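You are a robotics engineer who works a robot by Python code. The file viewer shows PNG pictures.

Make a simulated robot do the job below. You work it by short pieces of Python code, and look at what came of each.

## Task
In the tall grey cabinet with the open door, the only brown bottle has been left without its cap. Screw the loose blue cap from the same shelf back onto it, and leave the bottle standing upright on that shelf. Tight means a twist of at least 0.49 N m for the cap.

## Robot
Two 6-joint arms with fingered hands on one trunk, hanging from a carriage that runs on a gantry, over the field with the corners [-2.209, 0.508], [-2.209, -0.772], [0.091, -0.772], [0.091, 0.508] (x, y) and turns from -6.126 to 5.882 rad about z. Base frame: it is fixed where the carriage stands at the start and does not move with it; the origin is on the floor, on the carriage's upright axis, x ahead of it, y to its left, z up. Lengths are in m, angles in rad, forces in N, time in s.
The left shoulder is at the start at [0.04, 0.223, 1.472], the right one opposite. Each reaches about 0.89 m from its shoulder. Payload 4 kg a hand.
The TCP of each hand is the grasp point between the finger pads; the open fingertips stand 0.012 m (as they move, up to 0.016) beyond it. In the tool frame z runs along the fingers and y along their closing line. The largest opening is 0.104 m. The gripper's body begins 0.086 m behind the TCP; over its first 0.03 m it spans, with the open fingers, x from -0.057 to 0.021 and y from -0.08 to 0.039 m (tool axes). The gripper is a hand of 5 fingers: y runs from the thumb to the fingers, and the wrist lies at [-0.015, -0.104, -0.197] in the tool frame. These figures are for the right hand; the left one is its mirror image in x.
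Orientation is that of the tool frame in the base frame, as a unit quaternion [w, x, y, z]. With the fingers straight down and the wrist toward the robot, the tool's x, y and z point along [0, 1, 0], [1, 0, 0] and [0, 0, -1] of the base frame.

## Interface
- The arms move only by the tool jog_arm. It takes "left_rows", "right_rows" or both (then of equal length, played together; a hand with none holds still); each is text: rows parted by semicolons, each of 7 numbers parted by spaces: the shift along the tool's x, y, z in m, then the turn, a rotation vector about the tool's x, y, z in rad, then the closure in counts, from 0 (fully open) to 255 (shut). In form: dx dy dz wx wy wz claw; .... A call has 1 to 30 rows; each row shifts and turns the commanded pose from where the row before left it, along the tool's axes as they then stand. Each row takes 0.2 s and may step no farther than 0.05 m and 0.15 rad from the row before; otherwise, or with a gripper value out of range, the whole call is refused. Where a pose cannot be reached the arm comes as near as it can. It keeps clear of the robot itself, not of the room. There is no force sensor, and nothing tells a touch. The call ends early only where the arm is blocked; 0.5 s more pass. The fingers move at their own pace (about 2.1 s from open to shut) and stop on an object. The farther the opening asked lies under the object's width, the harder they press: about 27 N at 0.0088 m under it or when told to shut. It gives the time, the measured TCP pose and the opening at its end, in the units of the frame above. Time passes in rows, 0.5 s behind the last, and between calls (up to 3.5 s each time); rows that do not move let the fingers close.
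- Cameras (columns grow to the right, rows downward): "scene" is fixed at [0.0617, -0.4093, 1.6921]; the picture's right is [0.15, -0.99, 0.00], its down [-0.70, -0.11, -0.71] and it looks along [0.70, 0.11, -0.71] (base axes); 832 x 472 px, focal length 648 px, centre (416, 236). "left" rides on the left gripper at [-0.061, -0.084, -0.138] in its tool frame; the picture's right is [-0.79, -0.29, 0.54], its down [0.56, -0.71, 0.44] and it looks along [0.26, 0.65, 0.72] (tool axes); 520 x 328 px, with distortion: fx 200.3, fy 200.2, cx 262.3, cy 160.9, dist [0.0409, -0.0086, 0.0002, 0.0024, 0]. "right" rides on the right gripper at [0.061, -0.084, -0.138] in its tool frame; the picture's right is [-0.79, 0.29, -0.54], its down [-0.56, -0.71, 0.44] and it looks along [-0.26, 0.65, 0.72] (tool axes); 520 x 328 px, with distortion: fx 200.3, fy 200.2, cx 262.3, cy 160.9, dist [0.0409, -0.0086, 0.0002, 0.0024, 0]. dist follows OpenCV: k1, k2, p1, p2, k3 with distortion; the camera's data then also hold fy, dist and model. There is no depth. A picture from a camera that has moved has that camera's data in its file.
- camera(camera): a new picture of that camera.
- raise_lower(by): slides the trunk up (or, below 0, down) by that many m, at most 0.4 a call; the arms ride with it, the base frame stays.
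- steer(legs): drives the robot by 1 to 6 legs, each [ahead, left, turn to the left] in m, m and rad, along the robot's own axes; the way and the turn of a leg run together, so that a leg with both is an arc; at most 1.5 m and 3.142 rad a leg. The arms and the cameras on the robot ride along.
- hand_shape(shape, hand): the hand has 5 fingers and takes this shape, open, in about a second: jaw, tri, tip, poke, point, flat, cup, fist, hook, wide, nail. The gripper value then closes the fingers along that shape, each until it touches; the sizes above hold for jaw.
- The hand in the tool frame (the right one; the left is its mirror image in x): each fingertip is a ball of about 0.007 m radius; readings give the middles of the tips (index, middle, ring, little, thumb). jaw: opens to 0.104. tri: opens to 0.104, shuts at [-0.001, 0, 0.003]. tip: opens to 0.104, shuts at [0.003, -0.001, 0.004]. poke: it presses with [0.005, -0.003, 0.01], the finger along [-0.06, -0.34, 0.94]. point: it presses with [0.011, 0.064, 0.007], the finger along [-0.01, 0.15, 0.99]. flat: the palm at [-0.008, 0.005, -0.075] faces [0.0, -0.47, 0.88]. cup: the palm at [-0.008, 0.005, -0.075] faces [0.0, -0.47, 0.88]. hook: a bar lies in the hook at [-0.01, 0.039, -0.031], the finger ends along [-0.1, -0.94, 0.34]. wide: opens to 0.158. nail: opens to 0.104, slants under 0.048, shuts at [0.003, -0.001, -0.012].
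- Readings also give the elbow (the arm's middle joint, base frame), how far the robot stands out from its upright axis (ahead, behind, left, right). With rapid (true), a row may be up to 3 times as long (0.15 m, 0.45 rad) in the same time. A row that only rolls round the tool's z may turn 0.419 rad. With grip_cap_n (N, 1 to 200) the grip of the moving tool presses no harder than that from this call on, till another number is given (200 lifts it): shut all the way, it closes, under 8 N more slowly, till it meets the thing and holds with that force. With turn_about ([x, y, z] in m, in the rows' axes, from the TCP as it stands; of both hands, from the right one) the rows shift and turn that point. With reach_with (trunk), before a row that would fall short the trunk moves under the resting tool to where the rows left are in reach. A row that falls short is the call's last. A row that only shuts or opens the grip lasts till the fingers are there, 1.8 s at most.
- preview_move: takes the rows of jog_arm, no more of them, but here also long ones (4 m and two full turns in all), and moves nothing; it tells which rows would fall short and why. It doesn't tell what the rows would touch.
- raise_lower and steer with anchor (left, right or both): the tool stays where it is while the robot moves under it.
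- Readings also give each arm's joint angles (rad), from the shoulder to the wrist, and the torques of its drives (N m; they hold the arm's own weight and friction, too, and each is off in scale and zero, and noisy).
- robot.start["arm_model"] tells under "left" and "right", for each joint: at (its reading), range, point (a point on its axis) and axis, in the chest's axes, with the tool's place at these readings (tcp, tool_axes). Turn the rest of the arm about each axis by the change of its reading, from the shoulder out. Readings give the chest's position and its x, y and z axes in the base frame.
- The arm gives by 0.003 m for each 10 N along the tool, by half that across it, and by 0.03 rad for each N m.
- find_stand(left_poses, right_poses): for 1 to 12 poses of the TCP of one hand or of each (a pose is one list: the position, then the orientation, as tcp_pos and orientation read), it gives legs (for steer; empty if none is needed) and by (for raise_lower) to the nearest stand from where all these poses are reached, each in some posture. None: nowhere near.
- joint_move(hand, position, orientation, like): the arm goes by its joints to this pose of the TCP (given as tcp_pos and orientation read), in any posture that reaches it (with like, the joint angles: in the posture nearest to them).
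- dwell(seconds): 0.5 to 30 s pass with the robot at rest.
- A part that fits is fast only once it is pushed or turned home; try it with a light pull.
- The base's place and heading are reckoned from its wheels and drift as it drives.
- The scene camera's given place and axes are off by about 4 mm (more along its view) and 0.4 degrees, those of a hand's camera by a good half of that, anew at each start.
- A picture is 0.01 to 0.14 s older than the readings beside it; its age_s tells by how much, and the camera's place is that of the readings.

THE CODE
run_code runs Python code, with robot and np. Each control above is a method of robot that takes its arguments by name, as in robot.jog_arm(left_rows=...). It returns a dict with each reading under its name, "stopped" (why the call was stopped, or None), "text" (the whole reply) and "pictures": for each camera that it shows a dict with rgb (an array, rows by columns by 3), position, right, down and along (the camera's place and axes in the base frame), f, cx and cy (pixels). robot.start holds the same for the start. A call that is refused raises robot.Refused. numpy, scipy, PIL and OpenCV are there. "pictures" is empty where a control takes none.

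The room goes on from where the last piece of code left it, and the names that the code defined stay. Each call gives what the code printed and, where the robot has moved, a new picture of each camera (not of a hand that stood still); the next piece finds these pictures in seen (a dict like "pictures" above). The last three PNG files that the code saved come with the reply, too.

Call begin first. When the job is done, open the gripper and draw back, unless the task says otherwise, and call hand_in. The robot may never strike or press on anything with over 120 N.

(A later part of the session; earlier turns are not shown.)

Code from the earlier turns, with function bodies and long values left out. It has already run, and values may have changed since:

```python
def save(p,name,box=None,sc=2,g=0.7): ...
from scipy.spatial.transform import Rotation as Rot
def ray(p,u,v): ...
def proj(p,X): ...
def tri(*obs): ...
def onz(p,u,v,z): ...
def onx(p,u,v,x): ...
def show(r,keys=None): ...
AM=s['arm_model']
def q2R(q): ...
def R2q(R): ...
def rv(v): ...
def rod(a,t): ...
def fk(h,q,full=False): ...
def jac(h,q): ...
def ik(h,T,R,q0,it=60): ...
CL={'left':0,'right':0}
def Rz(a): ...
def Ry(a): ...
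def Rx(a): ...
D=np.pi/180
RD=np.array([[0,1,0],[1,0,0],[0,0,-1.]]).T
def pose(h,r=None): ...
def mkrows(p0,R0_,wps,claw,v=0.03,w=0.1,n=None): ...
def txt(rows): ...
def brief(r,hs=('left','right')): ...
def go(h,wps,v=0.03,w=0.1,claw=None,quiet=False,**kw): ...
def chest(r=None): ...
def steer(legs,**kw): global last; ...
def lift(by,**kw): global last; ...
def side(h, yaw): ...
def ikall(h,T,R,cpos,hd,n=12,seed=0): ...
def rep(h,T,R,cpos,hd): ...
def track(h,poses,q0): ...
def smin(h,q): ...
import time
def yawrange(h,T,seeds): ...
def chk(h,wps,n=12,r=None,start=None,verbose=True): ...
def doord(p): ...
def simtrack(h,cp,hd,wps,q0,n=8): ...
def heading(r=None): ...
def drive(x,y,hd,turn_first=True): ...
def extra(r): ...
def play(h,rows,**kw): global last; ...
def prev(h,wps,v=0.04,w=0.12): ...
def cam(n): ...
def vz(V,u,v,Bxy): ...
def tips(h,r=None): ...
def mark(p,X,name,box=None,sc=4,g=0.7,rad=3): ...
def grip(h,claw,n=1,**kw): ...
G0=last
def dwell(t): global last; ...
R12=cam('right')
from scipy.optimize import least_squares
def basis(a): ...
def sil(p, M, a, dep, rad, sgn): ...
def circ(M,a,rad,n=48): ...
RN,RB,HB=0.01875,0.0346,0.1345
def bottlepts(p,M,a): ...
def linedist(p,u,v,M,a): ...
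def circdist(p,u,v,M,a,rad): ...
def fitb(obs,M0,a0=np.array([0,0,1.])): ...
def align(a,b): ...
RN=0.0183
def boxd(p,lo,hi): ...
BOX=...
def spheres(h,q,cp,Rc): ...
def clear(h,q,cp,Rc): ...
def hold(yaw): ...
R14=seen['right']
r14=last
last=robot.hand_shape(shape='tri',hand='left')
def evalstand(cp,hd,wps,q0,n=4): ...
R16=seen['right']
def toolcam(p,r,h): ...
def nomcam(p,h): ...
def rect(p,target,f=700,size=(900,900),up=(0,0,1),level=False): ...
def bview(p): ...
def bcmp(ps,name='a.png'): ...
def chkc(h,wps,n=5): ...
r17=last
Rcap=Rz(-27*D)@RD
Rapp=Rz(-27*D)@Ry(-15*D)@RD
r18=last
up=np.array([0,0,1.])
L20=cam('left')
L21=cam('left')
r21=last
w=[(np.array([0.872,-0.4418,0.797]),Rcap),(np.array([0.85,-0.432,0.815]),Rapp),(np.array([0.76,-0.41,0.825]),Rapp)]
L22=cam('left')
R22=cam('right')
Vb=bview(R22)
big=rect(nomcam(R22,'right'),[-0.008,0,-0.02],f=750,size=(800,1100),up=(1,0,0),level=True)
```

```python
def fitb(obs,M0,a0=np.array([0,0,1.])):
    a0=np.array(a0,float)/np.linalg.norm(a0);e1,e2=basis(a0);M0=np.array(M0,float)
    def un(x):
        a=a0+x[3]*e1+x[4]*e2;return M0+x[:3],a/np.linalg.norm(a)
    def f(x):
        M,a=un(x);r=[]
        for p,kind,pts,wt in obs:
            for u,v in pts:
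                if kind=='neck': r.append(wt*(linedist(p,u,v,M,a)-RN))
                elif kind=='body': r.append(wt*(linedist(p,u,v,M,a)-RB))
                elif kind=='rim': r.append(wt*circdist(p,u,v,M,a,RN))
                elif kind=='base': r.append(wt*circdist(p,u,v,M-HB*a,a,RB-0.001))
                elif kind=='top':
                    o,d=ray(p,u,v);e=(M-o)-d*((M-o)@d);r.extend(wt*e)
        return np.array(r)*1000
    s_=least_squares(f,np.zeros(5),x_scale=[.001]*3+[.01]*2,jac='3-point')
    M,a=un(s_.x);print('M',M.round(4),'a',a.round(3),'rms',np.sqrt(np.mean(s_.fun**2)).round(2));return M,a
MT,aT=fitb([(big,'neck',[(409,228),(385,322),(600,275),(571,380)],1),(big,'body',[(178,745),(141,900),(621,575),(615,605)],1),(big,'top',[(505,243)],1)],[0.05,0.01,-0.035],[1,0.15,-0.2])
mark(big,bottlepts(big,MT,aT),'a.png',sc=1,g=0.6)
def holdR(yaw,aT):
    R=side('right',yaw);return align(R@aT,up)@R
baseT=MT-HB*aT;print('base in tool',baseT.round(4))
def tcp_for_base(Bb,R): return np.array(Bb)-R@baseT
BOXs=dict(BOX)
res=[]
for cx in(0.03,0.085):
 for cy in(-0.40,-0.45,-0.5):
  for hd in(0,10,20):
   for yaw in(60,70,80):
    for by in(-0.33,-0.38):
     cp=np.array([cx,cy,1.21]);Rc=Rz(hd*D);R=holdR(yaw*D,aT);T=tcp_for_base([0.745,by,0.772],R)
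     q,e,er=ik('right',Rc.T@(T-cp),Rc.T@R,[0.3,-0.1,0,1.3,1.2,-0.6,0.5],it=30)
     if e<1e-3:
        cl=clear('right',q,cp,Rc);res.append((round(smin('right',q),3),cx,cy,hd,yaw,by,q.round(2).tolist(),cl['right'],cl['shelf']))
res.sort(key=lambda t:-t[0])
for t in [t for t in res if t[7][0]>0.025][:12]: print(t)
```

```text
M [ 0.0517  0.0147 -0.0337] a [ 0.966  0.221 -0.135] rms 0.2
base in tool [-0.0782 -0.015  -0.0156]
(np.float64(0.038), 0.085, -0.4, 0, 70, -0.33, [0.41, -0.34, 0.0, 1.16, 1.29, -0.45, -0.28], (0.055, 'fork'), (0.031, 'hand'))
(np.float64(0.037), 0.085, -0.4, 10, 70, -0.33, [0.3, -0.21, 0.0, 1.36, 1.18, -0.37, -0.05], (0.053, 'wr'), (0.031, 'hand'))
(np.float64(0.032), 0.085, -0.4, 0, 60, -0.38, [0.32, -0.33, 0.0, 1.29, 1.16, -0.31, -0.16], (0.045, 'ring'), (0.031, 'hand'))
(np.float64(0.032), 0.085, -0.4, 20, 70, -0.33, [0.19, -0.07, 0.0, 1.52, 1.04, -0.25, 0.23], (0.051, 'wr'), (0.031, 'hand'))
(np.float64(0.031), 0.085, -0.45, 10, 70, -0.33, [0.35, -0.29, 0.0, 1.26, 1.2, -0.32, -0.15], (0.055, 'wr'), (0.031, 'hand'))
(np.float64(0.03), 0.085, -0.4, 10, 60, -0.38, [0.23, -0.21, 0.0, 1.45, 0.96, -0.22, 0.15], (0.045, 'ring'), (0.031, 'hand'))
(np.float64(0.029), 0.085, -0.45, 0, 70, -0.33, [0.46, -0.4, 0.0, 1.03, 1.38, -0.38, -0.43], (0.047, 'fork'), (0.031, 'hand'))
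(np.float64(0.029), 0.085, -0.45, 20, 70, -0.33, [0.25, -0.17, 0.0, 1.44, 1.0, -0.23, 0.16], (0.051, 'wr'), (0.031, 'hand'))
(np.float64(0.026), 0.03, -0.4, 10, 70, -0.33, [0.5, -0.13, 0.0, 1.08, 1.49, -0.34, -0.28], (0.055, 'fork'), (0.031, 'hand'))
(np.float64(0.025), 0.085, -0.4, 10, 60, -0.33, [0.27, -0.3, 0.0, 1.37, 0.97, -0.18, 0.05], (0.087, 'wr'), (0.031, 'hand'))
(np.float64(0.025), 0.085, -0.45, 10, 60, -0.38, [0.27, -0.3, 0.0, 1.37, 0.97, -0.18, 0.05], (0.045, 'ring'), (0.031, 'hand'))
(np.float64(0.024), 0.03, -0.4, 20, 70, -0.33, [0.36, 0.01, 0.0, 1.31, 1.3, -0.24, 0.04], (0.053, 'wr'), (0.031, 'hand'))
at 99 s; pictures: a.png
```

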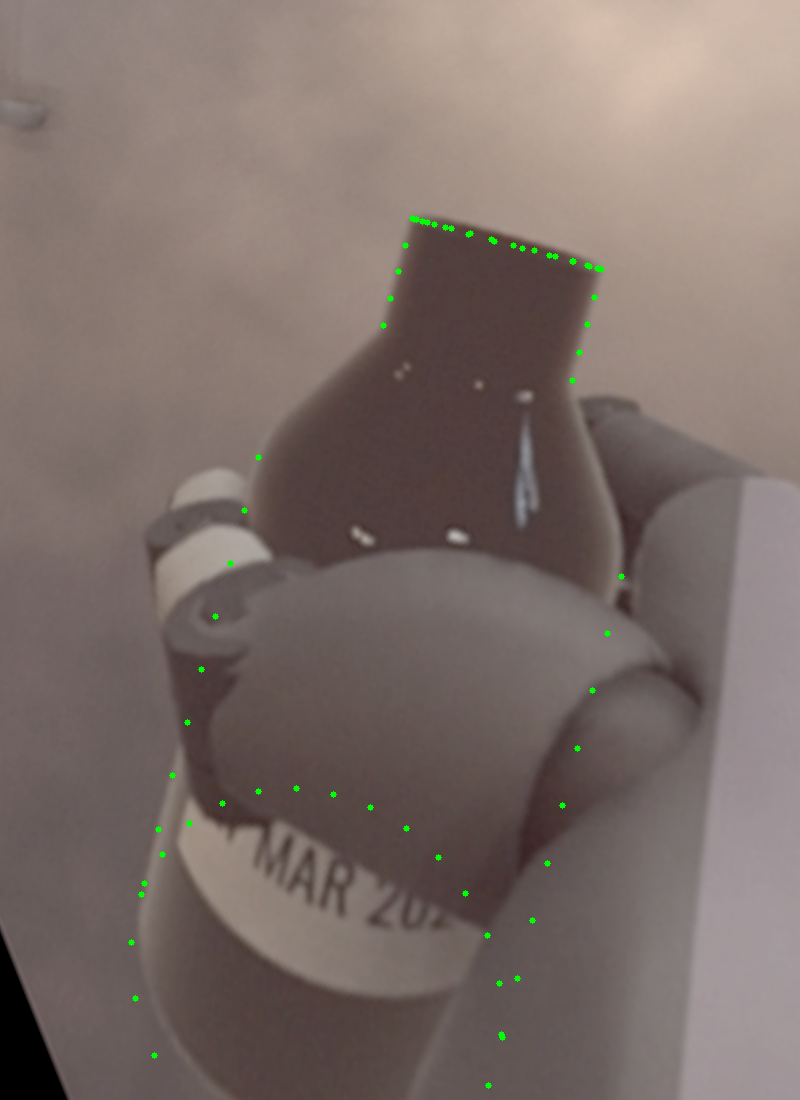

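```python
c,Rc=chest()
cpC=np.array([0.08,-0.40,1.21]);hC=5*D;RC=Rz(hC)
Rh=holdR(70*D,aT)
def rel2now(T,R): return c+Rc@(RC.T@(np.array(T)-cpC)),Rc@RC.T@R
Tpre=cpC+RC@[0.46,-0.05,-0.33]
Tin=tcp_for_base([0.748,-0.335,0.790],Rh);Tdn=tcp_for_base([0.748,-0.335,0.772],Rh)
print(Tpre,Tin,Tdn)
wr=[rel2now(Tpre,holdR(78*D,aT)),rel2now(Tin,Rh),rel2now(Tdn,Rh)]
chk('right',wr[:1]);chk('right',wr);prev('right',wr)
simtrack('right',cpC,hC,[(Tpre,holdR(78*D,aT)),(Tin,Rh),(Tdn,Rh)],[0,0,0,2,1.2,-0.6,0.3])
wl=[(np.array([0.62,-0.40,0.83]),Rapp),(c+Rc@[0.33,0.25,-0.46],Rc@Rz(-8*D)@RD)]
chkc('left',wl);prev('left',wl)
```

```text
[ 0.54260735 -0.40971809  0.88      ] [ 0.75470413 -0.30954083  0.86677902] [ 0.75470413 -0.30954083  0.84877902]
chk right 12 / 12 smin 0.062 qend [-0.25 -0.14  0.    2.1   1.16 -0.74  0.12]
chk right 36 / 36 smin 0.037 qend [ 0.38 -0.26  0.    1.24  1.27 -0.41 -0.18]
right hand would fall short: row 4, 5, 6, 7, 8, 9 (row 4: the arm would meet the robot's body; short by 0.004 m and 0.0 rad; the last pose is in reach with the trunk moved by 0.05 m; with reach_with the robot looks for a place from which the rows are in reach)
right fingertips at the last pose, as now bent (base frame): [[0.73, -0.777, 0.863], [0.73, -0.78, 0.845], [0.729, -0.788, 0.827], [0.721, -0.803, 0.809], [0.692, -0.737, 0.842]]
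16 / 16 q0 [-0.25 -0.14  0.    2.1   1.16 -0.74  0.12]
    [ 0.37 -0.28  0.    1.3   1.13 -0.42 -0.05] smin 0.042 elb [ 0.278 -0.51   0.913] wr [ 0.591 -0.462  0.856]
    [ 0.38 -0.26  0.    1.24  1.27 -0.41 -0.18] smin 0.037 elb [ 0.283 -0.518  0.912] wr [ 0.591 -0.462  0.838]
smin 0.076 {'upper': (0.066, 'wr'), 'shelf': (0.079, 'fing'), 'right': (0.073, 'fing'), 'left': (0.188, 'wr'), 'b1': (0.115, 'fing'), 'ub': (0.105, 'wr'), 'door': (0.202, 'upper')}
every row is in reach
left fingertips at the last pose, as now bent (base frame): [[0.501, -0.433, 0.747], [0.511, -0.418, 0.747], [0.495, -0.387, 0.817], [0.502, -0.372, 0.821], [0.461, -0.397, 0.748]]
at 99 s; pictures: scene
```

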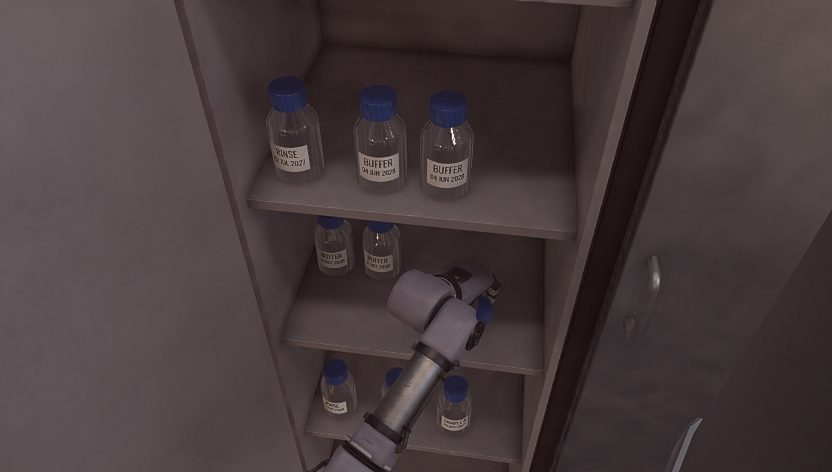

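```python
cpC=np.array([0.08,-0.39,1.15]);hC=15*D;RC=Rz(hC)
Rh=holdR(70*D,aT)
Tpre=cpC+RC@[0.47,-0.13,-0.27];Rpre=holdR(78*D,aT)
Tin=tcp_for_base([0.748,-0.335,0.790],Rh);Tdn=tcp_for_base([0.748,-0.335,0.772],Rh)
print(Tpre,Tin,Tdn)
wr=[rel2now(Tpre,Rpre),rel2now(Tin,Rh),rel2now(Tdn,Rh)]
chk('right',wr[:1]);prev('right',wr)
simtrack('right',cpC,hC,[(Tpre,Rpre),(Tin,Rh),(Tdn,Rh)],[0,0,0,2,1.2,-0.6,0.3])
wl=[(np.array([0.62,-0.40,0.83]),Rapp),(c+Rc@[0.26,0.24,-0.53],Rc@Rz(-12*D)@RD)]
chkc('left',wl);prev('left',wl)
ql,_,_=ik('left',np.array([0.26,0.24,-0.53]),Rz(-12*D)@RD,[-0.7,0,0,2.2,0.2,-0.9,-0.3]);print(clear('left',ql,cpC,RC)['door'],doord(cpC+RC@[0.26,0.24,0]))
```

```text
[ 0.56763161 -0.39392541  0.88      ] [ 0.75470413 -0.30954083  0.86677902] [ 0.75470413 -0.30954083  0.84877902]
chk right 12 / 12 smin 0.061 qend [-0.27 -0.01  0.    2.28  0.89 -0.6   0.52]
every row is in reach
right fingertips at the last pose, as now bent (base frame): [[0.665, -0.893, 0.923], [0.665, -0.897, 0.905], [0.663, -0.904, 0.887], [0.652, -0.917, 0.869], [0.635, -0.847, 0.902]]
16 / 16 q0 [-0.27 -0.01  0.    2.28  0.89 -0.6   0.52]
    [ 0.27 -0.18  0.    1.63  0.68 -0.44  0.51] smin 0.058 elb [ 0.275 -0.506  0.831] wr [ 0.591 -0.462  0.856]
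    [ 0.26 -0.16  0.    1.59  0.76 -0.41  0.43] smin 0.053 elb [ 0.275 -0.512  0.829] wr [ 0.591 -0.462  0.838]
smin 0.078 {'upper': (0.066, 'wr'), 'shelf': (0.077, 'fing'), 'right': (0.073, 'fing'), 'left': (0.188, 'wr'), 'b1': (0.115, 'fing'), 'ub': (0.105, 'wr'), 'door': (0.202, 'upper')}
every row is in reach
left fingertips at the last pose, as now bent (base frame): [[0.432, -0.413, 0.677], [0.443, -0.399, 0.677], [0.429, -0.367, 0.747], [0.437, -0.353, 0.751], [0.394, -0.374, 0.678]]
(0.07, 'fing') 0.1458873140144156
at 99 s; pictures: scene
```

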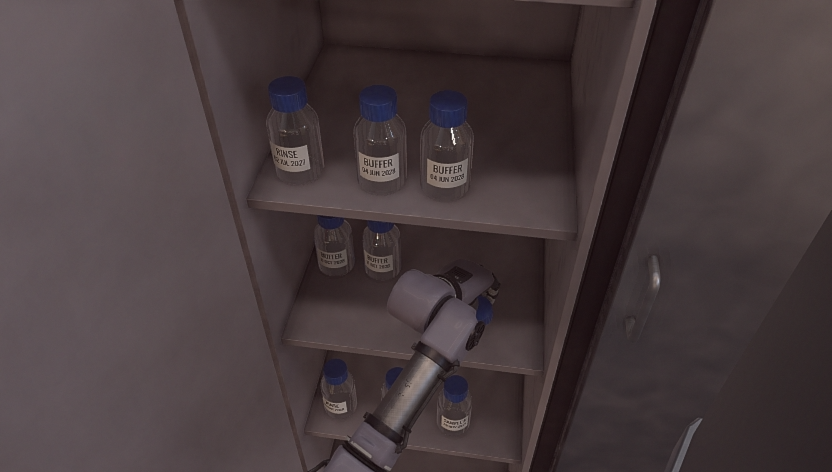

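```python
def play2(rl,rr,**kw):
    global last
    n=max(len(rl),len(rr))
    rl=rl+[np.r_[np.zeros(6),rl[-1][6]]]*(n-len(rl));rr=rr+[np.r_[np.zeros(6),rr[-1][6]]]*(n-len(rr))
    last=robot.jog_arm(left_rows=txt(rl),right_rows=txt(rr),**kw);extra(last);return last
def arc(x,y,hd):
    c,Rc=chest();h0=heading();th=hd-h0;k=1 if abs(th)<1e-4 else (th/2)/np.sin(th/2)
    d=Rz(h0+th/2).T@np.array([x-c[0],y-c[1],0])*k
    return steer([[float(d[0]),float(d[1]),float(th)]])
rl=mkrows(*pose('left'),wl,255,v=0.04,w=0.1);rr=mkrows(*pose('right'),wr[:1],255,n=len(rl))
play2(rl,rr);brief(last)
ok=np.linalg.norm(pose('left')[0]-wl[-1][0])<0.01 and np.linalg.norm(pose('right')[0]-wr[0][0])<0.01
if ok:
    lift(-0.06)
    arc(cpC[0],cpC[1],hC)
R23=cam('right');bcmp((R16,R22,R23))
```

```text
>> left joints allow a turn about the tool's z of: [1.745, -0.175]
  >> right joints allow a turn about the tool's z of: [2.094, -0.349]
t 101.7 stopped None chest [0.0796, -0.4993, 1.2101] base [0.0801, -0.4996, -0.441]
  left [0.4175, -0.3905, 0.6816] [0.0, 0.896, 0.444, -0.001] w 0.0379 q [-0.661, -0.028, 0.0, 2.232, 0.15, -0.944, -0.286] tq [-1.0, 0.18, -0.83, 10.43, -0.43, 0.81, 0.08] elb [0.0365, -0.2469, 0.92]
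  right [0.4489, -0.8135, 0.9389] [-0.14, 0.684, 0.318, 0.641] w 0.0457 q [-0.276, -0.016, 0.0, 2.285, 0.885, -0.614, 0.52] tq [5.74, 0.54, 0.27, 8.68, 0.16, 1.03, 0.04] elb [-0.0337, -0.6868, 0.8696]
t 103.0 stopped None chest [0.0787, -0.4998, 1.1506] base [0.0801, -0.4996, -0.441]
  left [0.4168, -0.3904, 0.622] [0.001, 0.895, 0.445, -0.001] w 0.0379 q [-0.661, -0.028, 0.0, 2.227, 0.152, -0.941, -0.284] tq [-0.95, 0.21, -0.83, 9.72, -0.48, 0.99, -0.01] elb [0.0374, -0.2476, 0.8606]
  right [0.4504, -0.8151, 0.8798] [-0.14, 0.683, 0.318, 0.642] w 0.0457 q [-0.278, -0.01, 0.0, 2.281, 0.894, -0.609, 0.517] tq [5.05, 0.47, 0.47, 8.71, 0.17, 1.1, -0.02] elb [-0.0339, -0.6885, 0.8114]
t 105.8 stopped None chest [0.0809, -0.3905, 1.152] base [0.0782, -0.3881, 0.267]
  left [0.2682, -0.089, 0.6212] [0.002, 0.689, 0.725, 0.0] w 0.0377 q [-0.66, -0.026, 0.0, 2.225, 0.152, -0.939, -0.284] tq [-1.37, -0.4, -0.72, 10.12, -0.56, 0.89, 0.02] elb [-0.1164, -0.2217, 0.8574]
  right [0.5657, -0.3928, 0.8791] [-0.352, 0.532, 0.533, 0.556] w 0.0456 q [-0.278, -0.01, 0.0, 2.279, 0.895, -0.609, 0.515] tq [5.56, 0.12, 0.39, 8.67, 0.09, 1.08, 0.03] elb [0.1129, -0.6101, 0.8099]
at 106 s; pictures: scene, right, left, a.png
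```

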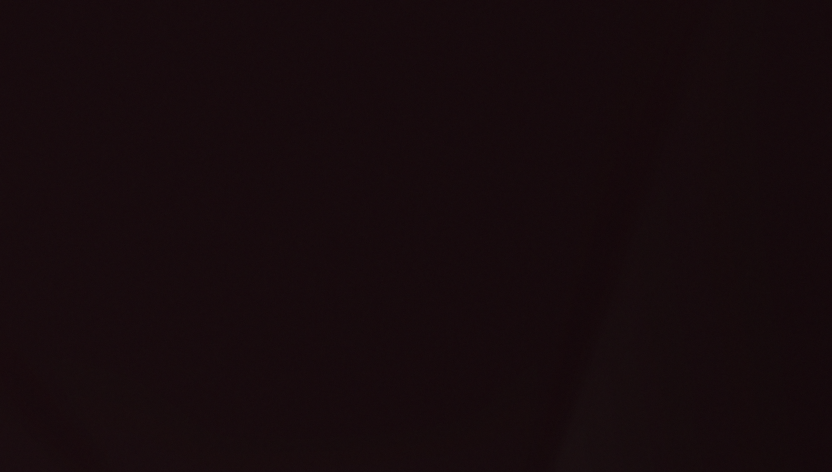

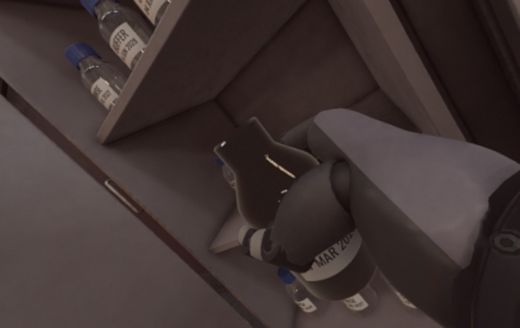

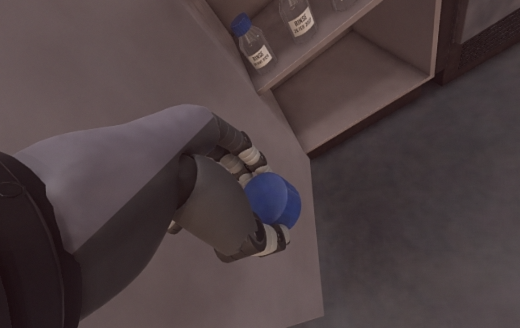

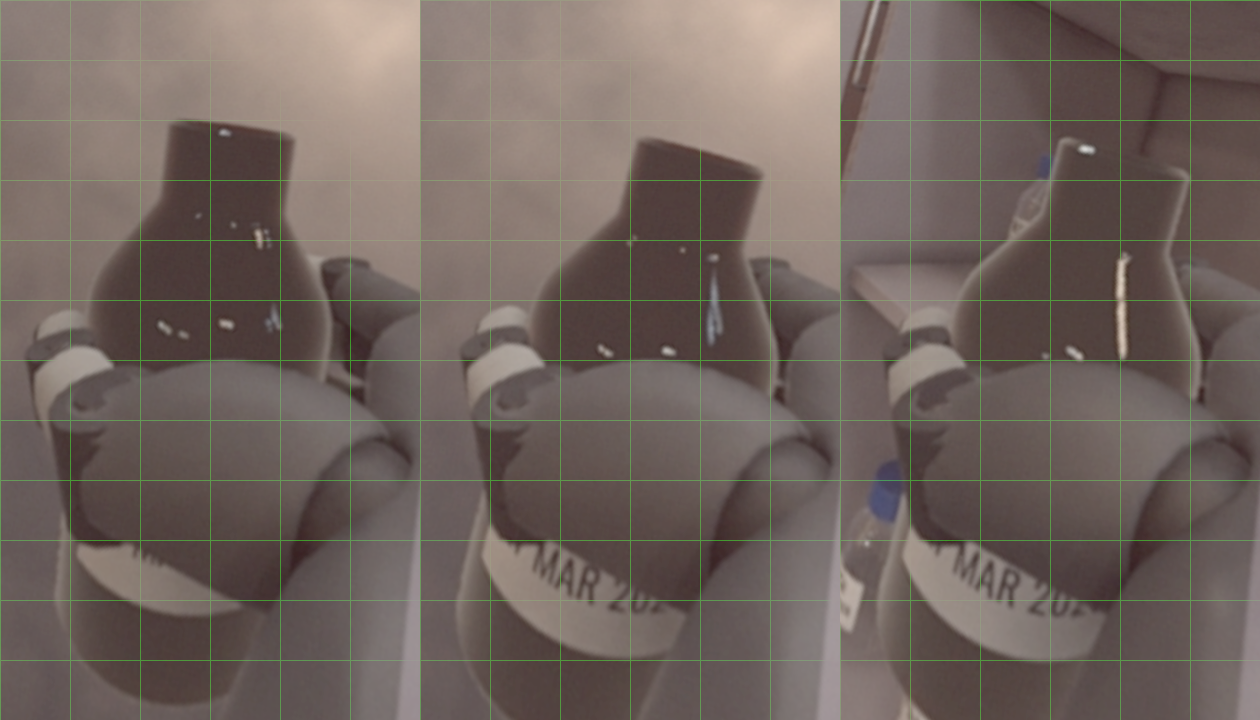

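```python
w=[(Tin,Rh)]
if chkc('right',w)>0.02: go('right',w,v=0.025)
R24=cam('right');r24=last
p,R=pose('right');print('base',p+R@baseT,'axis',R@aT)
V24=rect(R24,p+R@(MT-0.06*aT),f=500,level=True)
mark(V24,np.vstack([bottlepts(V24,p+R@MT,R@aT),[[0.69,y,0.771] for y in np.arange(-0.52,-0.08,0.02)]]),'a.png',sc=1,g=0.6,rad=2)
bcmp((R22,R23,R24),'b.png')
```

```text
smin 0.058 {'upper': (0.145, 'cam'), 'shelf': (0.049, 'hand'), 'right': (0.042, 'wr'), 'left': (0.263, 'fing'), 'b1': (0.094, 'fing'), 'ub': (0.18, 'cam'), 'door': (0.314, 'fing')}
  >> right joints allow a turn about the tool's z of: [0.0, -0.175]
t 108.1 stopped None chest [0.081, -0.3902, 1.152] base [0.0782, -0.388, 0.267]
  right [0.7561, -0.3082, 0.8667] [-0.311, 0.567, 0.496, 0.58] w 0.0448 q [0.265, -0.171, 0.0, 1.627, 0.7, -0.436, 0.494] tq [15.27, -3.17, 0.39, 9.37, -0.19, 1.07, 0.03] elb [0.2758, -0.5099, 0.8296]
  err [ 0.0014  0.0013 -0.0001] [-0.0003 -0.0017  0.0047]
base [ 0.74964559 -0.33371659  0.78991864] axis [-1.70700372e-03  3.44666512e-04  9.99998484e-01]
at 108 s; pictures: scene, right, a.png, b.png
```

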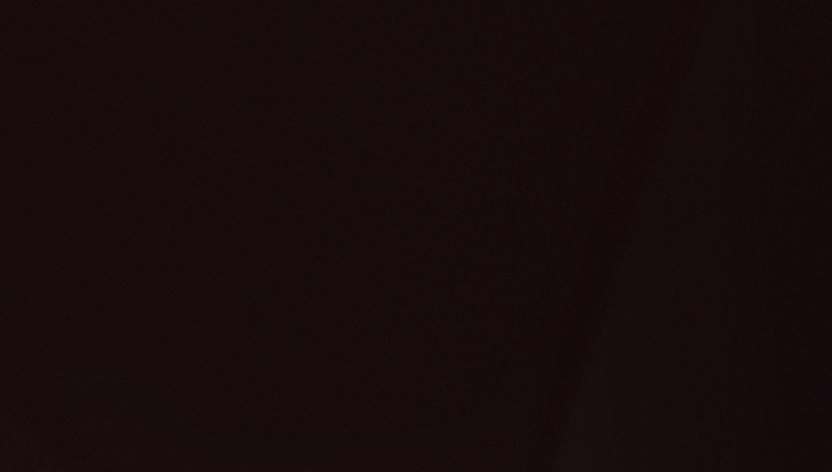

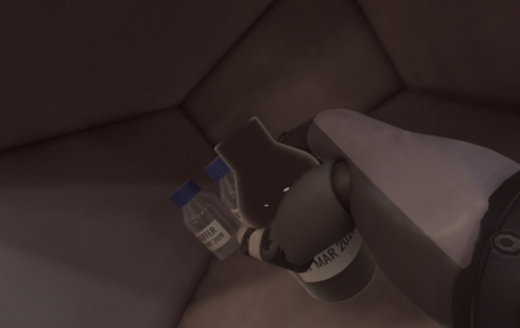

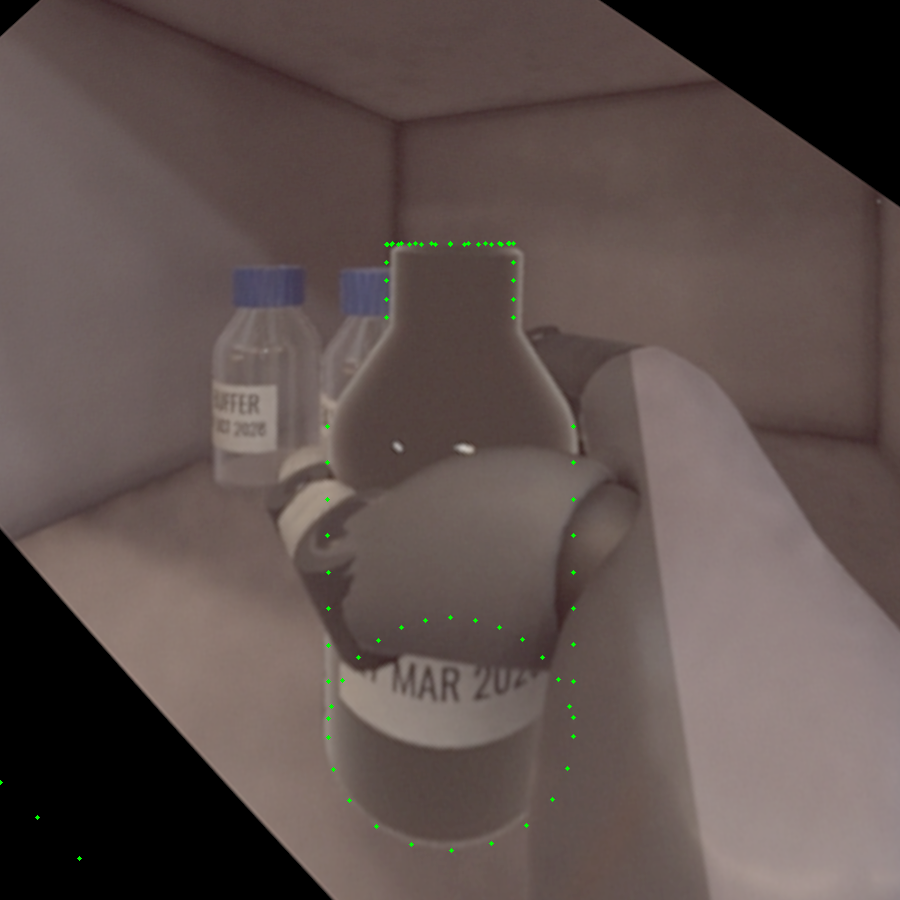

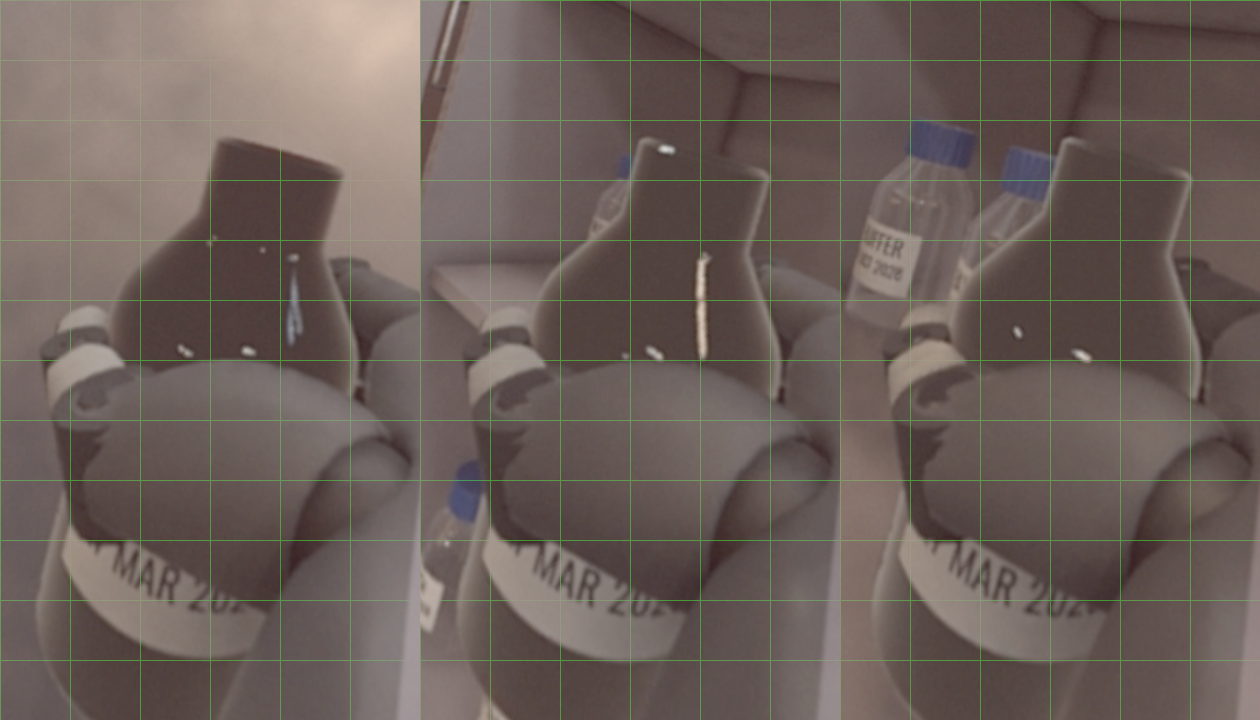

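```python
Mw,aw=fitb([(V24,'neck',[(391,256),(390,318),(524,258),(522,320)],1),(V24,'body',[(327,640),(325,735),(581,440),(581,452)],1),(V24,'top',[(457,248)],1)],p+R@MT,R@aT)
aw2=(aw+R@aT+np.array([0.009,-0.018,0]))/2;aw2/=np.linalg.norm(aw2);print(aw2)
MT=R.T@(Mw-p);aT=R.T@aw2;baseT=MT-HB*aT
Rh=holdR(70*D,aT)
for z in(0.779,0.775,0.772,0.770):
    go('right',[(tcp_for_base([0.75,-0.335,z],Rh),Rh)],v=0.005,quiet=True)
    p,R=pose('right');print(z,(p+R@baseT).round(4),last['right_joint torques'],last['right_gripper_width'])
R25=cam('right');bcmp((R24,R25),'b.png')
```

```text
M [ 0.7448 -0.3383  0.9231] a [-0.026 -0.032  0.999] rms 0.09
[-0.00955814 -0.02472661  0.99964856]
  >> right joints allow a turn about the tool's z of: [0.0, -0.175]
0.779 [ 0.7485 -0.3361  0.7783] [16.06, -2.5, 0.31, 9.29, -0.29, 1.03, 0.07] 0.0449
  >> right joints allow a turn about the tool's z of: [0.0, 0.0]
0.775 [ 0.7509 -0.3348  0.7757] [16.6, -3.1, 0.33, 8.86, -0.13, 1.13, -0.05] 0.0449
  >> right joints allow a turn about the tool's z of: [0.0, 0.0]
0.772 [ 0.7487 -0.3345  0.7715] [15.71, -2.15, 0.34, 8.83, -0.21, 0.94, 0.01] 0.0444
  >> right joints allow a turn about the tool's z of: [0.0, 0.0]
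0.77 [ 0.7518 -0.3358  0.7721] [14.83, -2.68, 0.45, 8.59, -0.3, 0.73, 0.02] 0.0447
at 111 s; pictures: scene, right, b.png
```

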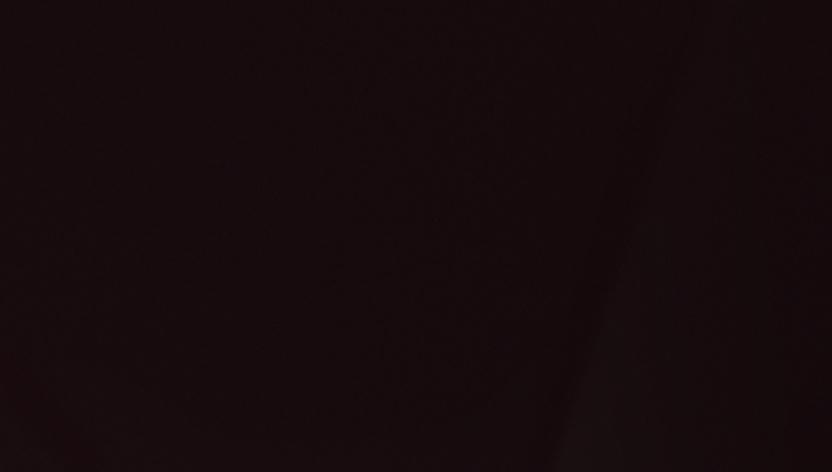

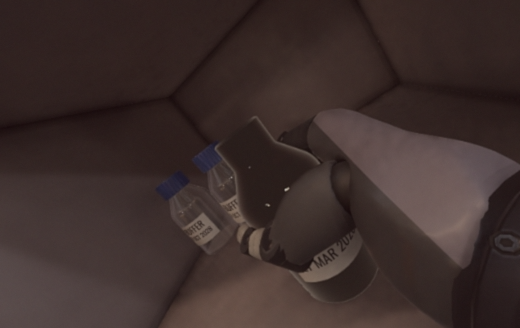

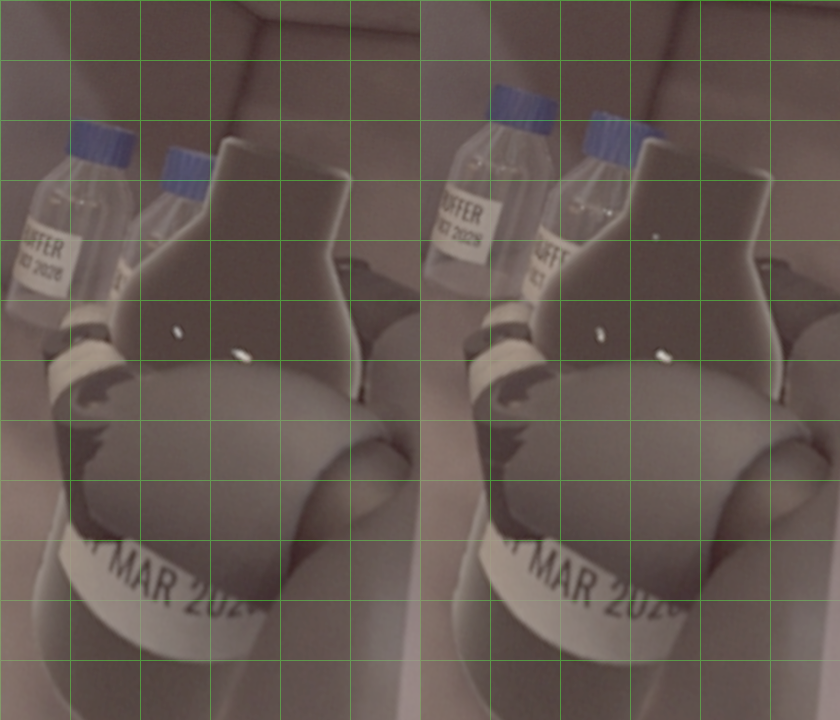

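```python
grip('right',255,grip_cap_n=4)
grip('right',40)
R26=cam('right');r26=last
p,R=pose('right')
V26=rect(R26,[0.75,-0.335,0.845],f=500,level=True)
mark(V26,bottlepts(V26,p+R@MT,up),'a.png',sc=1,g=0.6,rad=2)
print(last['left_gripper_width'],aT,MT)
```

```text
>> right joints allow a turn about the tool's z of: [0.0, 0.0]
t 112.0 stopped None chest [0.0811, -0.3903, 1.152] base [0.0782, -0.388, 0.267]
  right [0.7623, -0.3073, 0.8492] [-0.303, 0.575, 0.5, 0.573] w 0.0475 q [0.279, -0.164, 0.0, 1.566, 0.721, -0.407, 0.452] tq [14.78, -2.28, 0.27, 8.05, -0.21, 0.71, -0.04] elb [0.2804, -0.5087, 0.8352]
  tips [[0.0078, 0.0319, 0.0047], [-0.0092, 0.0308, 0.0028], [-0.0289, 0.0311, 0.0004], [-0.0502, 0.0329, -0.0116], [0.0016, -0.0279, 0.0015]]
  >> right joints allow a turn about the tool's z of: [0.0, 0.0]
t 114.0 stopped None chest [0.081, -0.3902, 1.152] base [0.0782, -0.388, 0.267]
  right [0.7622, -0.3072, 0.8492] [-0.303, 0.575, 0.5, 0.573] w 0.0838 q [0.279, -0.164, 0.0, 1.566, 0.723, -0.405, 0.45] tq [14.6, -2.3, 0.51, 7.8, -0.26, 0.7, -0.03] elb [0.2804, -0.5087, 0.8352]
  tips [[0.0103, 0.0513, 0.0045], [-0.0107, 0.0514, 0.0034], [-0.0297, 0.0505, -0.001], [-0.0531, 0.0487, -0.0153], [-0.0003, -0.0511, 0.0022]]
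0.0377 [ 0.96187234  0.22143745 -0.1605212 ] [ 0.05028137  0.01161858 -0.03942931]
at 114 s; pictures: scene, right, a.png
```

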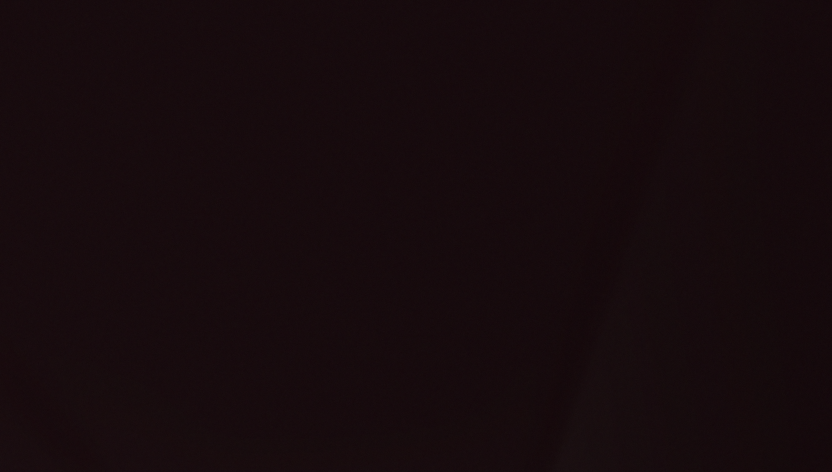

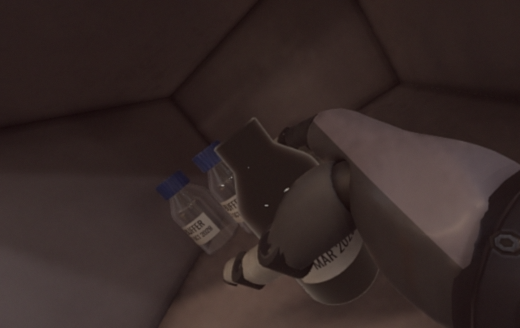

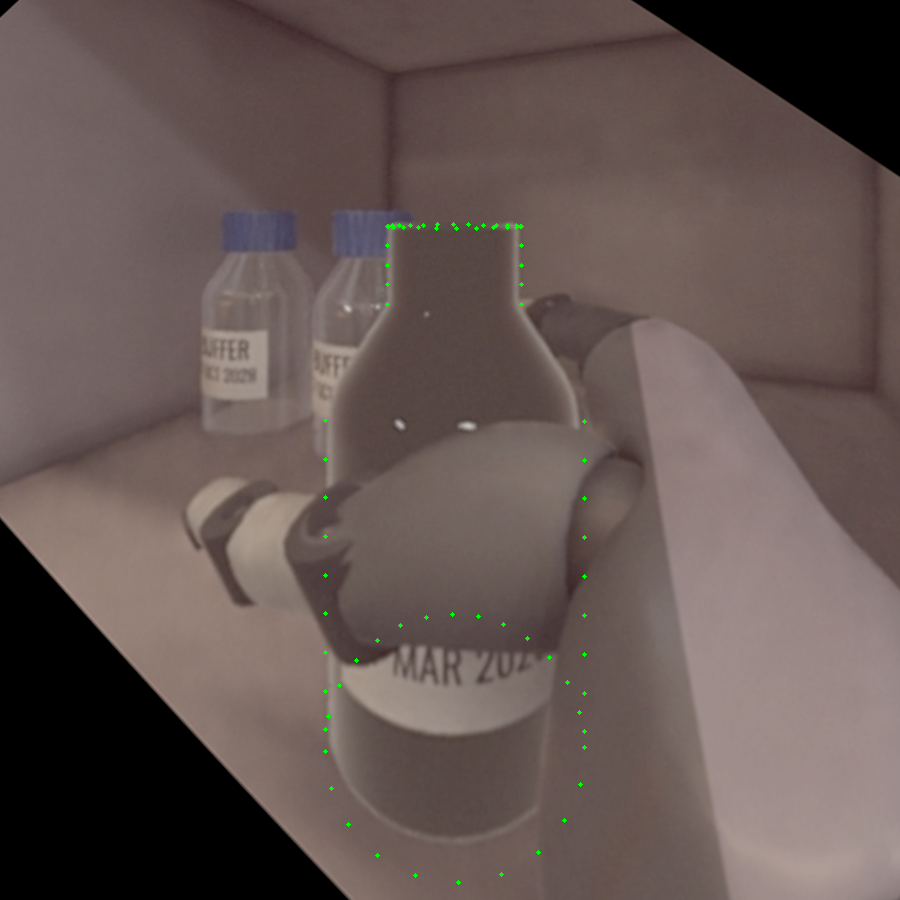

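```python
def prevq(h,q):
    c,Rc=chest();T,R=fk(h,q);p0,R0_=pose(h)
    row=np.r_[R0_.T@(c+Rc@T-p0),Rot.from_matrix(R0_.T@Rc@R).as_rotvec(),CL[h]]
    t=robot.preview_move(**{h+'_rows':txt([row])})['text'].split('\n')[0]
    return t
t0=time.time()
for q0 in(0.0,0.3,0.6,0.9,1.2):
    o=[]
    for q1 in(-0.15,-0.2,-0.25,-0.3,-0.38):
        t=prevq('left',[q0,q1,0,1.3,0.3,-1.2,0]);o.append('ok' if 'every row' in t else ('body' if 'body' in t else t[:80]))
    print(q0,o)
print(time.time()-t0)
```

```text
0.0 ['ok', 'ok', 'body', 'body', 'body']
0.3 ['ok', 'body', 'body', 'body', 'body']
0.6 ['ok', 'body', 'body', 'body', 'body']
0.9 ['ok', 'body', 'body', 'body', 'body']
1.2 ['ok', 'body', 'body', 'body', 'body']
10.99814224243164
at 114 s; pictures: scene
```

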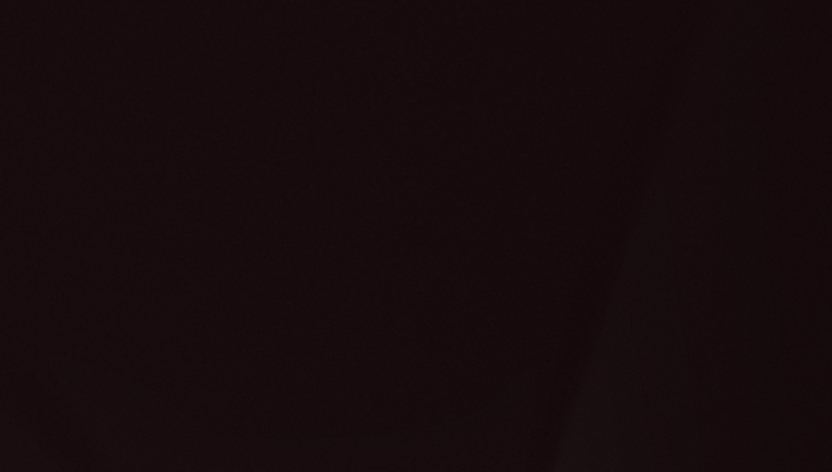

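```python
for h in('left','right'): AM[h]['range'][1][0]=-0.165
t0=time.time()
aN=np.array([0.965,0.215,-0.15]);aN/=np.linalg.norm(aN);MN=np.array([0.072,0.018,-0.040])
def lrange(T,Rb,seeds,y0s=(-70,-30)):
    best=[]
    for sd in seeds:
        for y0 in y0s:
            q0,e,er=ik('left',T,Rb@Rz(y0*D)@RD,sd,it=40)
            if e>1e-3 or er>5e-3: continue
            a=track('left',[(T,Rb@Rz((y0+10*i)*D)@RD) for i in range(18)],q0)
            b=track('left',[(T,Rb@Rz((y0-10*i)*D)@RD) for i in range(18)],q0)
            best.append((y0+10*(len(a)-1),y0-10*(len(b)-1),'F' if q0[5]>0 else 'N'));break
    return best
seeds=[[0.4,0.0,0,1.5,0.4,-1.3,-0.5],[0.4,0.2,0,1.5,-2.5,1.3,2.3]]
for bx in(0.42,0.5,0.58):
 for by in(-0.06,0.0,0.06,0.12):
  for bz in(-0.42,-0.34,-0.26):
    M=np.array([bx,by,bz]);o=[]
    for yaw in(75,90,105,120):
        R=holdR(yaw*D,aN);q,e,er=ik('right',M-R@MN,R,[0.1,0,0,1.7,1.3,-0.8,0.2],it=40)
        if e<1e-3 and er<5e-3:o.append((yaw,round(float(smin('right',q)),3),round(float(q[1]),2)))
    if not o: continue
    L=lrange(M,np.eye(3),seeds)
    if L: print(bx,by,bz,'L',L,'R',o)
print(time.time()-t0)
```

```text
0.42 0.06 -0.42 L [(-40, -110, 'F')] R [(120, 0.059, -0.15)]
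0.5 0.06 -0.42 L [(-40, -120, 'F')] R [(105, 0.037, -0.14)]
0.5 0.06 -0.34 L [(-40, -100, 'F')] R [(120, 0.064, -0.16)]
0.58 0.0 -0.42 L [(-60, -110, 'F')] R [(75, 0.032, -0.1)]
0.58 0.0 -0.34 L [(-60, -130, 'F')] R [(90, 0.06, -0.1), (105, 0.047, -0.05)]
0.58 0.0 -0.26 L [(-70, -130, 'F')] R [(90, 0.077, -0.16), (105, 0.078, -0.08), (120, 0.058, -0.04)]
0.58 0.06 -0.34 L [(-40, -140, 'F')] R [(105, 0.04, -0.15)]
0.58 0.06 -0.26 L [(-40, -100, 'F')] R [(120, 0.052, -0.15)]
8.150391817092896
at 114 s; pictures: none, as the robot has not moved
```

```python
for h in('left','right'): AM[h]['range'][1][0]=-0.185
grip('right',0,grip_cap_n=200)
p,R=pose('right')
zh=R[:,2]*[1,1,0];zh/=np.linalg.norm(zh)
Rn=holdR(70*D,aN)
w=[(p-0.005*zh,Rn),(p-0.005*zh+[0,0,-0.012],Rn)]
prev('right',w)
go('right',w,v=0.006)
go('right',[(p-0.005*zh+[0,0,-0.022],Rn)],v=0.005)
R27=cam('right');r27=last
V27=rect(R27,[0.75,-0.335,0.845],f=500,level=True);save(V27,'a.png',sc=1,g=0.6)
```

```text
>> right joints allow a turn about the tool's z of: [0.0, 0.0]
t 119.2 stopped None chest [0.081, -0.3902, 1.152] base [0.0782, -0.388, 0.267]
  right [0.7622, -0.3072, 0.8492] [-0.303, 0.575, 0.5, 0.573] w 0.0972 q [0.279, -0.164, 0.0, 1.566, 0.723, -0.405, 0.45] tq [14.48, -2.16, 0.22, 7.76, -0.31, 0.73, -0.06] elb [0.2804, -0.5087, 0.8352]
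  tips [[0.0115, 0.0587, 0.0029], [-0.0096, 0.0589, 0.0031], [-0.0307, 0.0588, 0.0], [-0.0553, 0.0545, -0.0182], [0.0003, -0.0594, 0.0007]]
every row is in reach
right fingertips at the last pose, as now bent (base frame): [[0.814, -0.325, 0.858], [0.817, -0.33, 0.838], [0.819, -0.337, 0.818], [0.812, -0.357, 0.797], [0.706, -0.292, 0.823]]
  >> right joints allow a turn about the tool's z of: [0.175, 0.0]
t 120.9 stopped None chest [0.081, -0.3902, 1.152] base [0.0782, -0.388, 0.267]
  right [0.7609, -0.3118, 0.8367] [-0.307, 0.577, 0.496, 0.572] w 0.0948 q [0.267, -0.147, 0.0, 1.55, 0.777, -0.391, 0.421] tq [14.06, -2.23, 0.28, 7.9, -0.41, 0.65, -0.02] elb [0.2816, -0.5207, 0.8295]
  err [ 0.0005  0.0001 -0.0005] [-0.0064  0.0043 -0.0028]
  >> right joints allow a turn about the tool's z of: [0.175, 0.0]
t 121.8 stopped None chest [0.081, -0.3903, 1.152] base [0.0782, -0.388, 0.267]
  right [0.76, -0.3111, 0.826] [-0.308, 0.572, 0.493, 0.578] w 0.0946 q [0.264, -0.136, 0.0, 1.529, 0.862, -0.367, 0.349] tq [14.34, -1.6, 0.46, 7.62, -0.18, 0.65, -0.07] elb [0.2811, -0.5193, 0.83]
  err [-0.0004  0.0008 -0.0012] [ 0.0072 -0.0055 -0.0038]
at 122 s; pictures: scene, right, a.png
```

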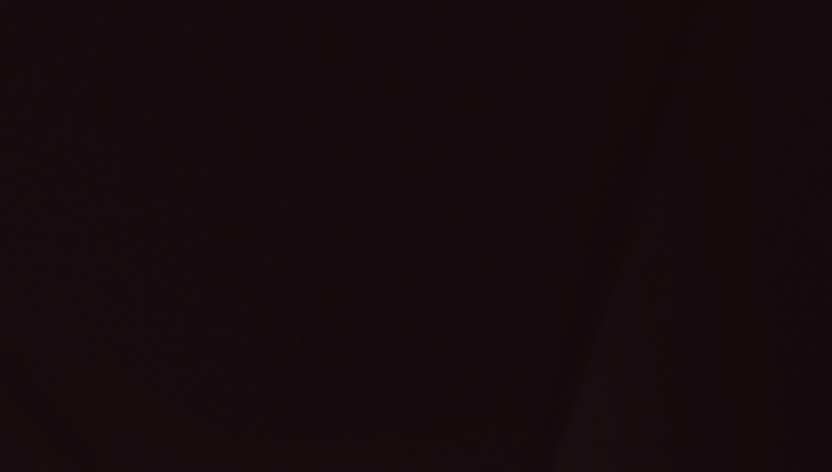

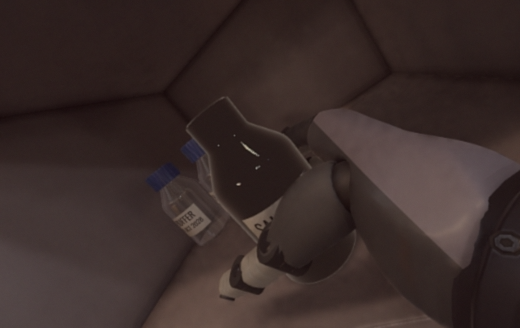

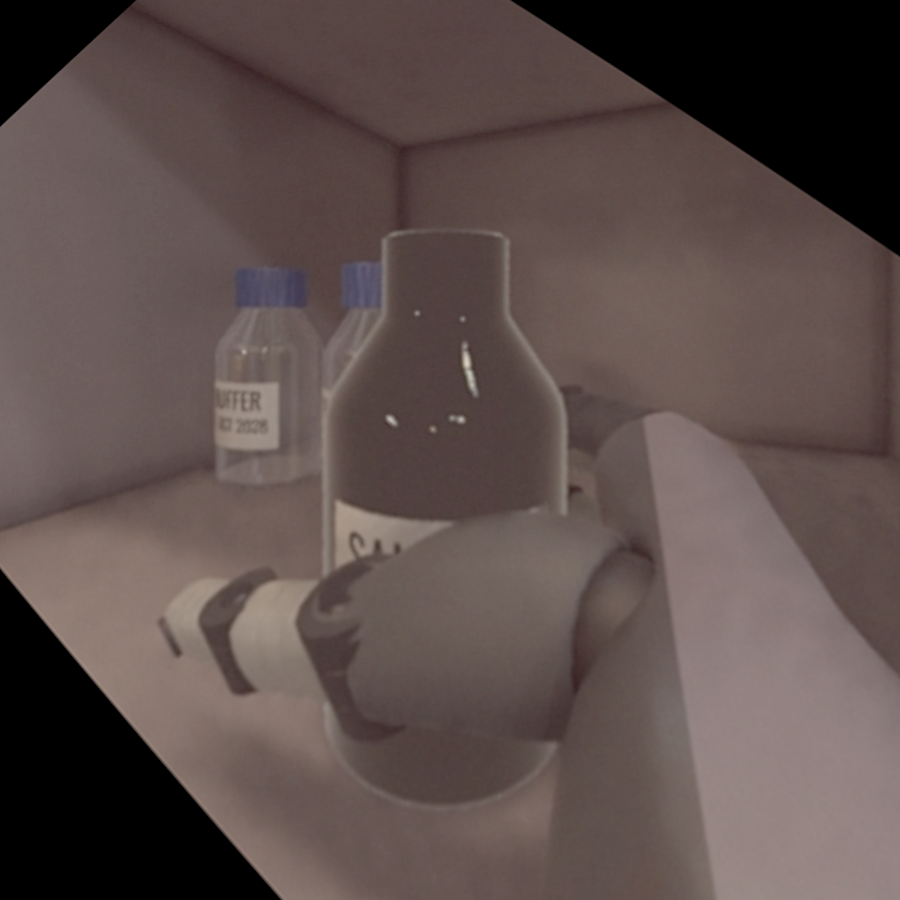

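```python
def fcal(x):
    M=np.array(x[:3]);r=[]
    for V,nk,bd,top,base in((V27,[(382,245),(383,310),(510,245),(510,312)],[(323,450),(323,700),(568,440),(567,510)],(446,229),(445,808)),(V26,[(389,235),(389,300),(521,235),(520,298)],[(328,480),(329,720),(580,425)],(455,224),(455,842))):
        r+=[linedist(V,u,v,M,up)-x[3] for u,v in nk]+[linedist(V,u,v,M,up)-RB for u,v in bd]
        o=V['position'];fr=(o-M)*[1,1,0];fr/=np.linalg.norm(fr)
        r.append((proj(V,M+fr*x[3]*0.9)[0,1]-top[1])*0.13/500);r.append((proj(V,M+fr*(RB-0.001)-up*x[4])[0,1]-base[1])*0.11/500)
    return np.array(r)*1000
sol=least_squares(fcal,[0.75,-0.335,0.906,0.0183,0.134],x_scale=0.001);print(sol.x.round(4),sol.fun.round(2))
grip('right',70)
grip('right',255,n=2,grip_cap_n=6)
R28=cam('right')
grip('right',255,n=2,grip_cap_n=200)
R29=cam('right')
p,R=pose('right');G1=last
go('right',[(p+[0,0,0.008],R)],v=0.004)
print(last['right_fingertips'])
R30=cam('right')
def bview(p): return rect(nomcam(p,'right'),[0.012,0.004,-0.028],f=480,size=(420,720),up=aN,level=True)
bcmp((R27,R28,R29,R30))
```

```text
[ 0.7541 -0.3329  0.9066  0.0185  0.1334] [ 1.27  0.99 -1.03 -1.03  1.52  1.52 -0.91 -1.18 -0.66 -0.77 -1.45 -1.45
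  1.54  1.27 -1.12 -1.38  1.18  0.63  0.74]
  >> right joints allow a turn about the tool's z of: [0.175, 0.0]
t 125.2 stopped None chest [0.081, -0.3903, 1.152] base [0.0782, -0.388, 0.267]
  right [0.7602, -0.3112, 0.8257] [-0.309, 0.572, 0.494, 0.577] w 0.0743 q [0.264, -0.136, 0.0, 1.529, 0.862, -0.367, 0.349] tq [14.25, -1.65, 0.17, 8.01, -0.24, 0.58, -0.02] elb [0.2778, -0.5198, 0.8327]
  tips [[0.0097, 0.0463, 0.004], [-0.0102, 0.0469, 0.0029], [-0.0295, 0.0452, -0.0008], [-0.0515, 0.0437, -0.0133], [0.0005, -0.0463, 0.0024]]
  >> right joints allow a turn about the tool's z of: [0.175, 0.0]
t 126.7 stopped None chest [0.0808, -0.3902, 1.152] base [0.0782, -0.388, 0.267]
  right [0.7598, -0.3111, 0.8256] [-0.309, 0.572, 0.494, 0.577] w 0.0556 q [0.264, -0.136, 0.0, 1.529, 0.86, -0.367, 0.349] tq [14.04, -2.07, 0.49, 8.09, -0.39, 0.69, -0.03] elb [0.279, -0.5214, 0.8293]
  tips [[0.0087, 0.0409, 0.0046], [-0.0104, 0.0339, 0.0036], [-0.0288, 0.0331, 0.0006], [-0.05, 0.032, -0.0121], [0.0002, -0.0338, 0.0034]]
  >> right joints allow a turn about the tool's z of: [0.175, 0.0]
t 127.4 stopped None chest [0.081, -0.3902, 1.152] base [0.0782, -0.388, 0.267]
  right [0.76, -0.3109, 0.8256] [-0.309, 0.574, 0.492, 0.577] w 0.05 q [0.264, -0.136, 0.0, 1.529, 0.859, -0.367, 0.353] tq [14.11, -1.97, 0.3, 7.91, -0.3, 0.68, -0.11] elb [0.279, -0.5214, 0.8293]
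  tips [[0.0089, 0.0374, 0.003], [-0.01, 0.0309, 0.0041], [-0.0294, 0.0314, 0.0], [-0.0494, 0.031, -0.0119], [0.0011, -0.0301, 0.0015]]
  >> right joints allow a turn about the tool's z of: [0.175, 0.0]
t 128.5 stopped None chest [0.0808, -0.3902, 1.152] base [0.0782, -0.388, 0.267]
  right [0.7578, -0.3118, 0.8337] [-0.313, 0.571, 0.495, 0.575] w 0.049 q [0.267, -0.136, 0.0, 1.546, 0.833, -0.387, 0.384] tq [15.33, -2.11, 0.29, 9.66, -0.13, 0.89, 0.08] elb [0.2801, -0.5172, 0.8311]
  err [-0.0022 -0.0009  0.0001] [0.001  0.0009 0.0123]
[[0.0096, 0.036, 0.0028], [-0.0102, 0.03, 0.0044], [-0.0294, 0.0314, 0.0], [-0.0494, 0.031, -0.0119], [-0.0011, -0.0304, 0.0015]]
at 128 s; pictures: scene, right, a.png
```

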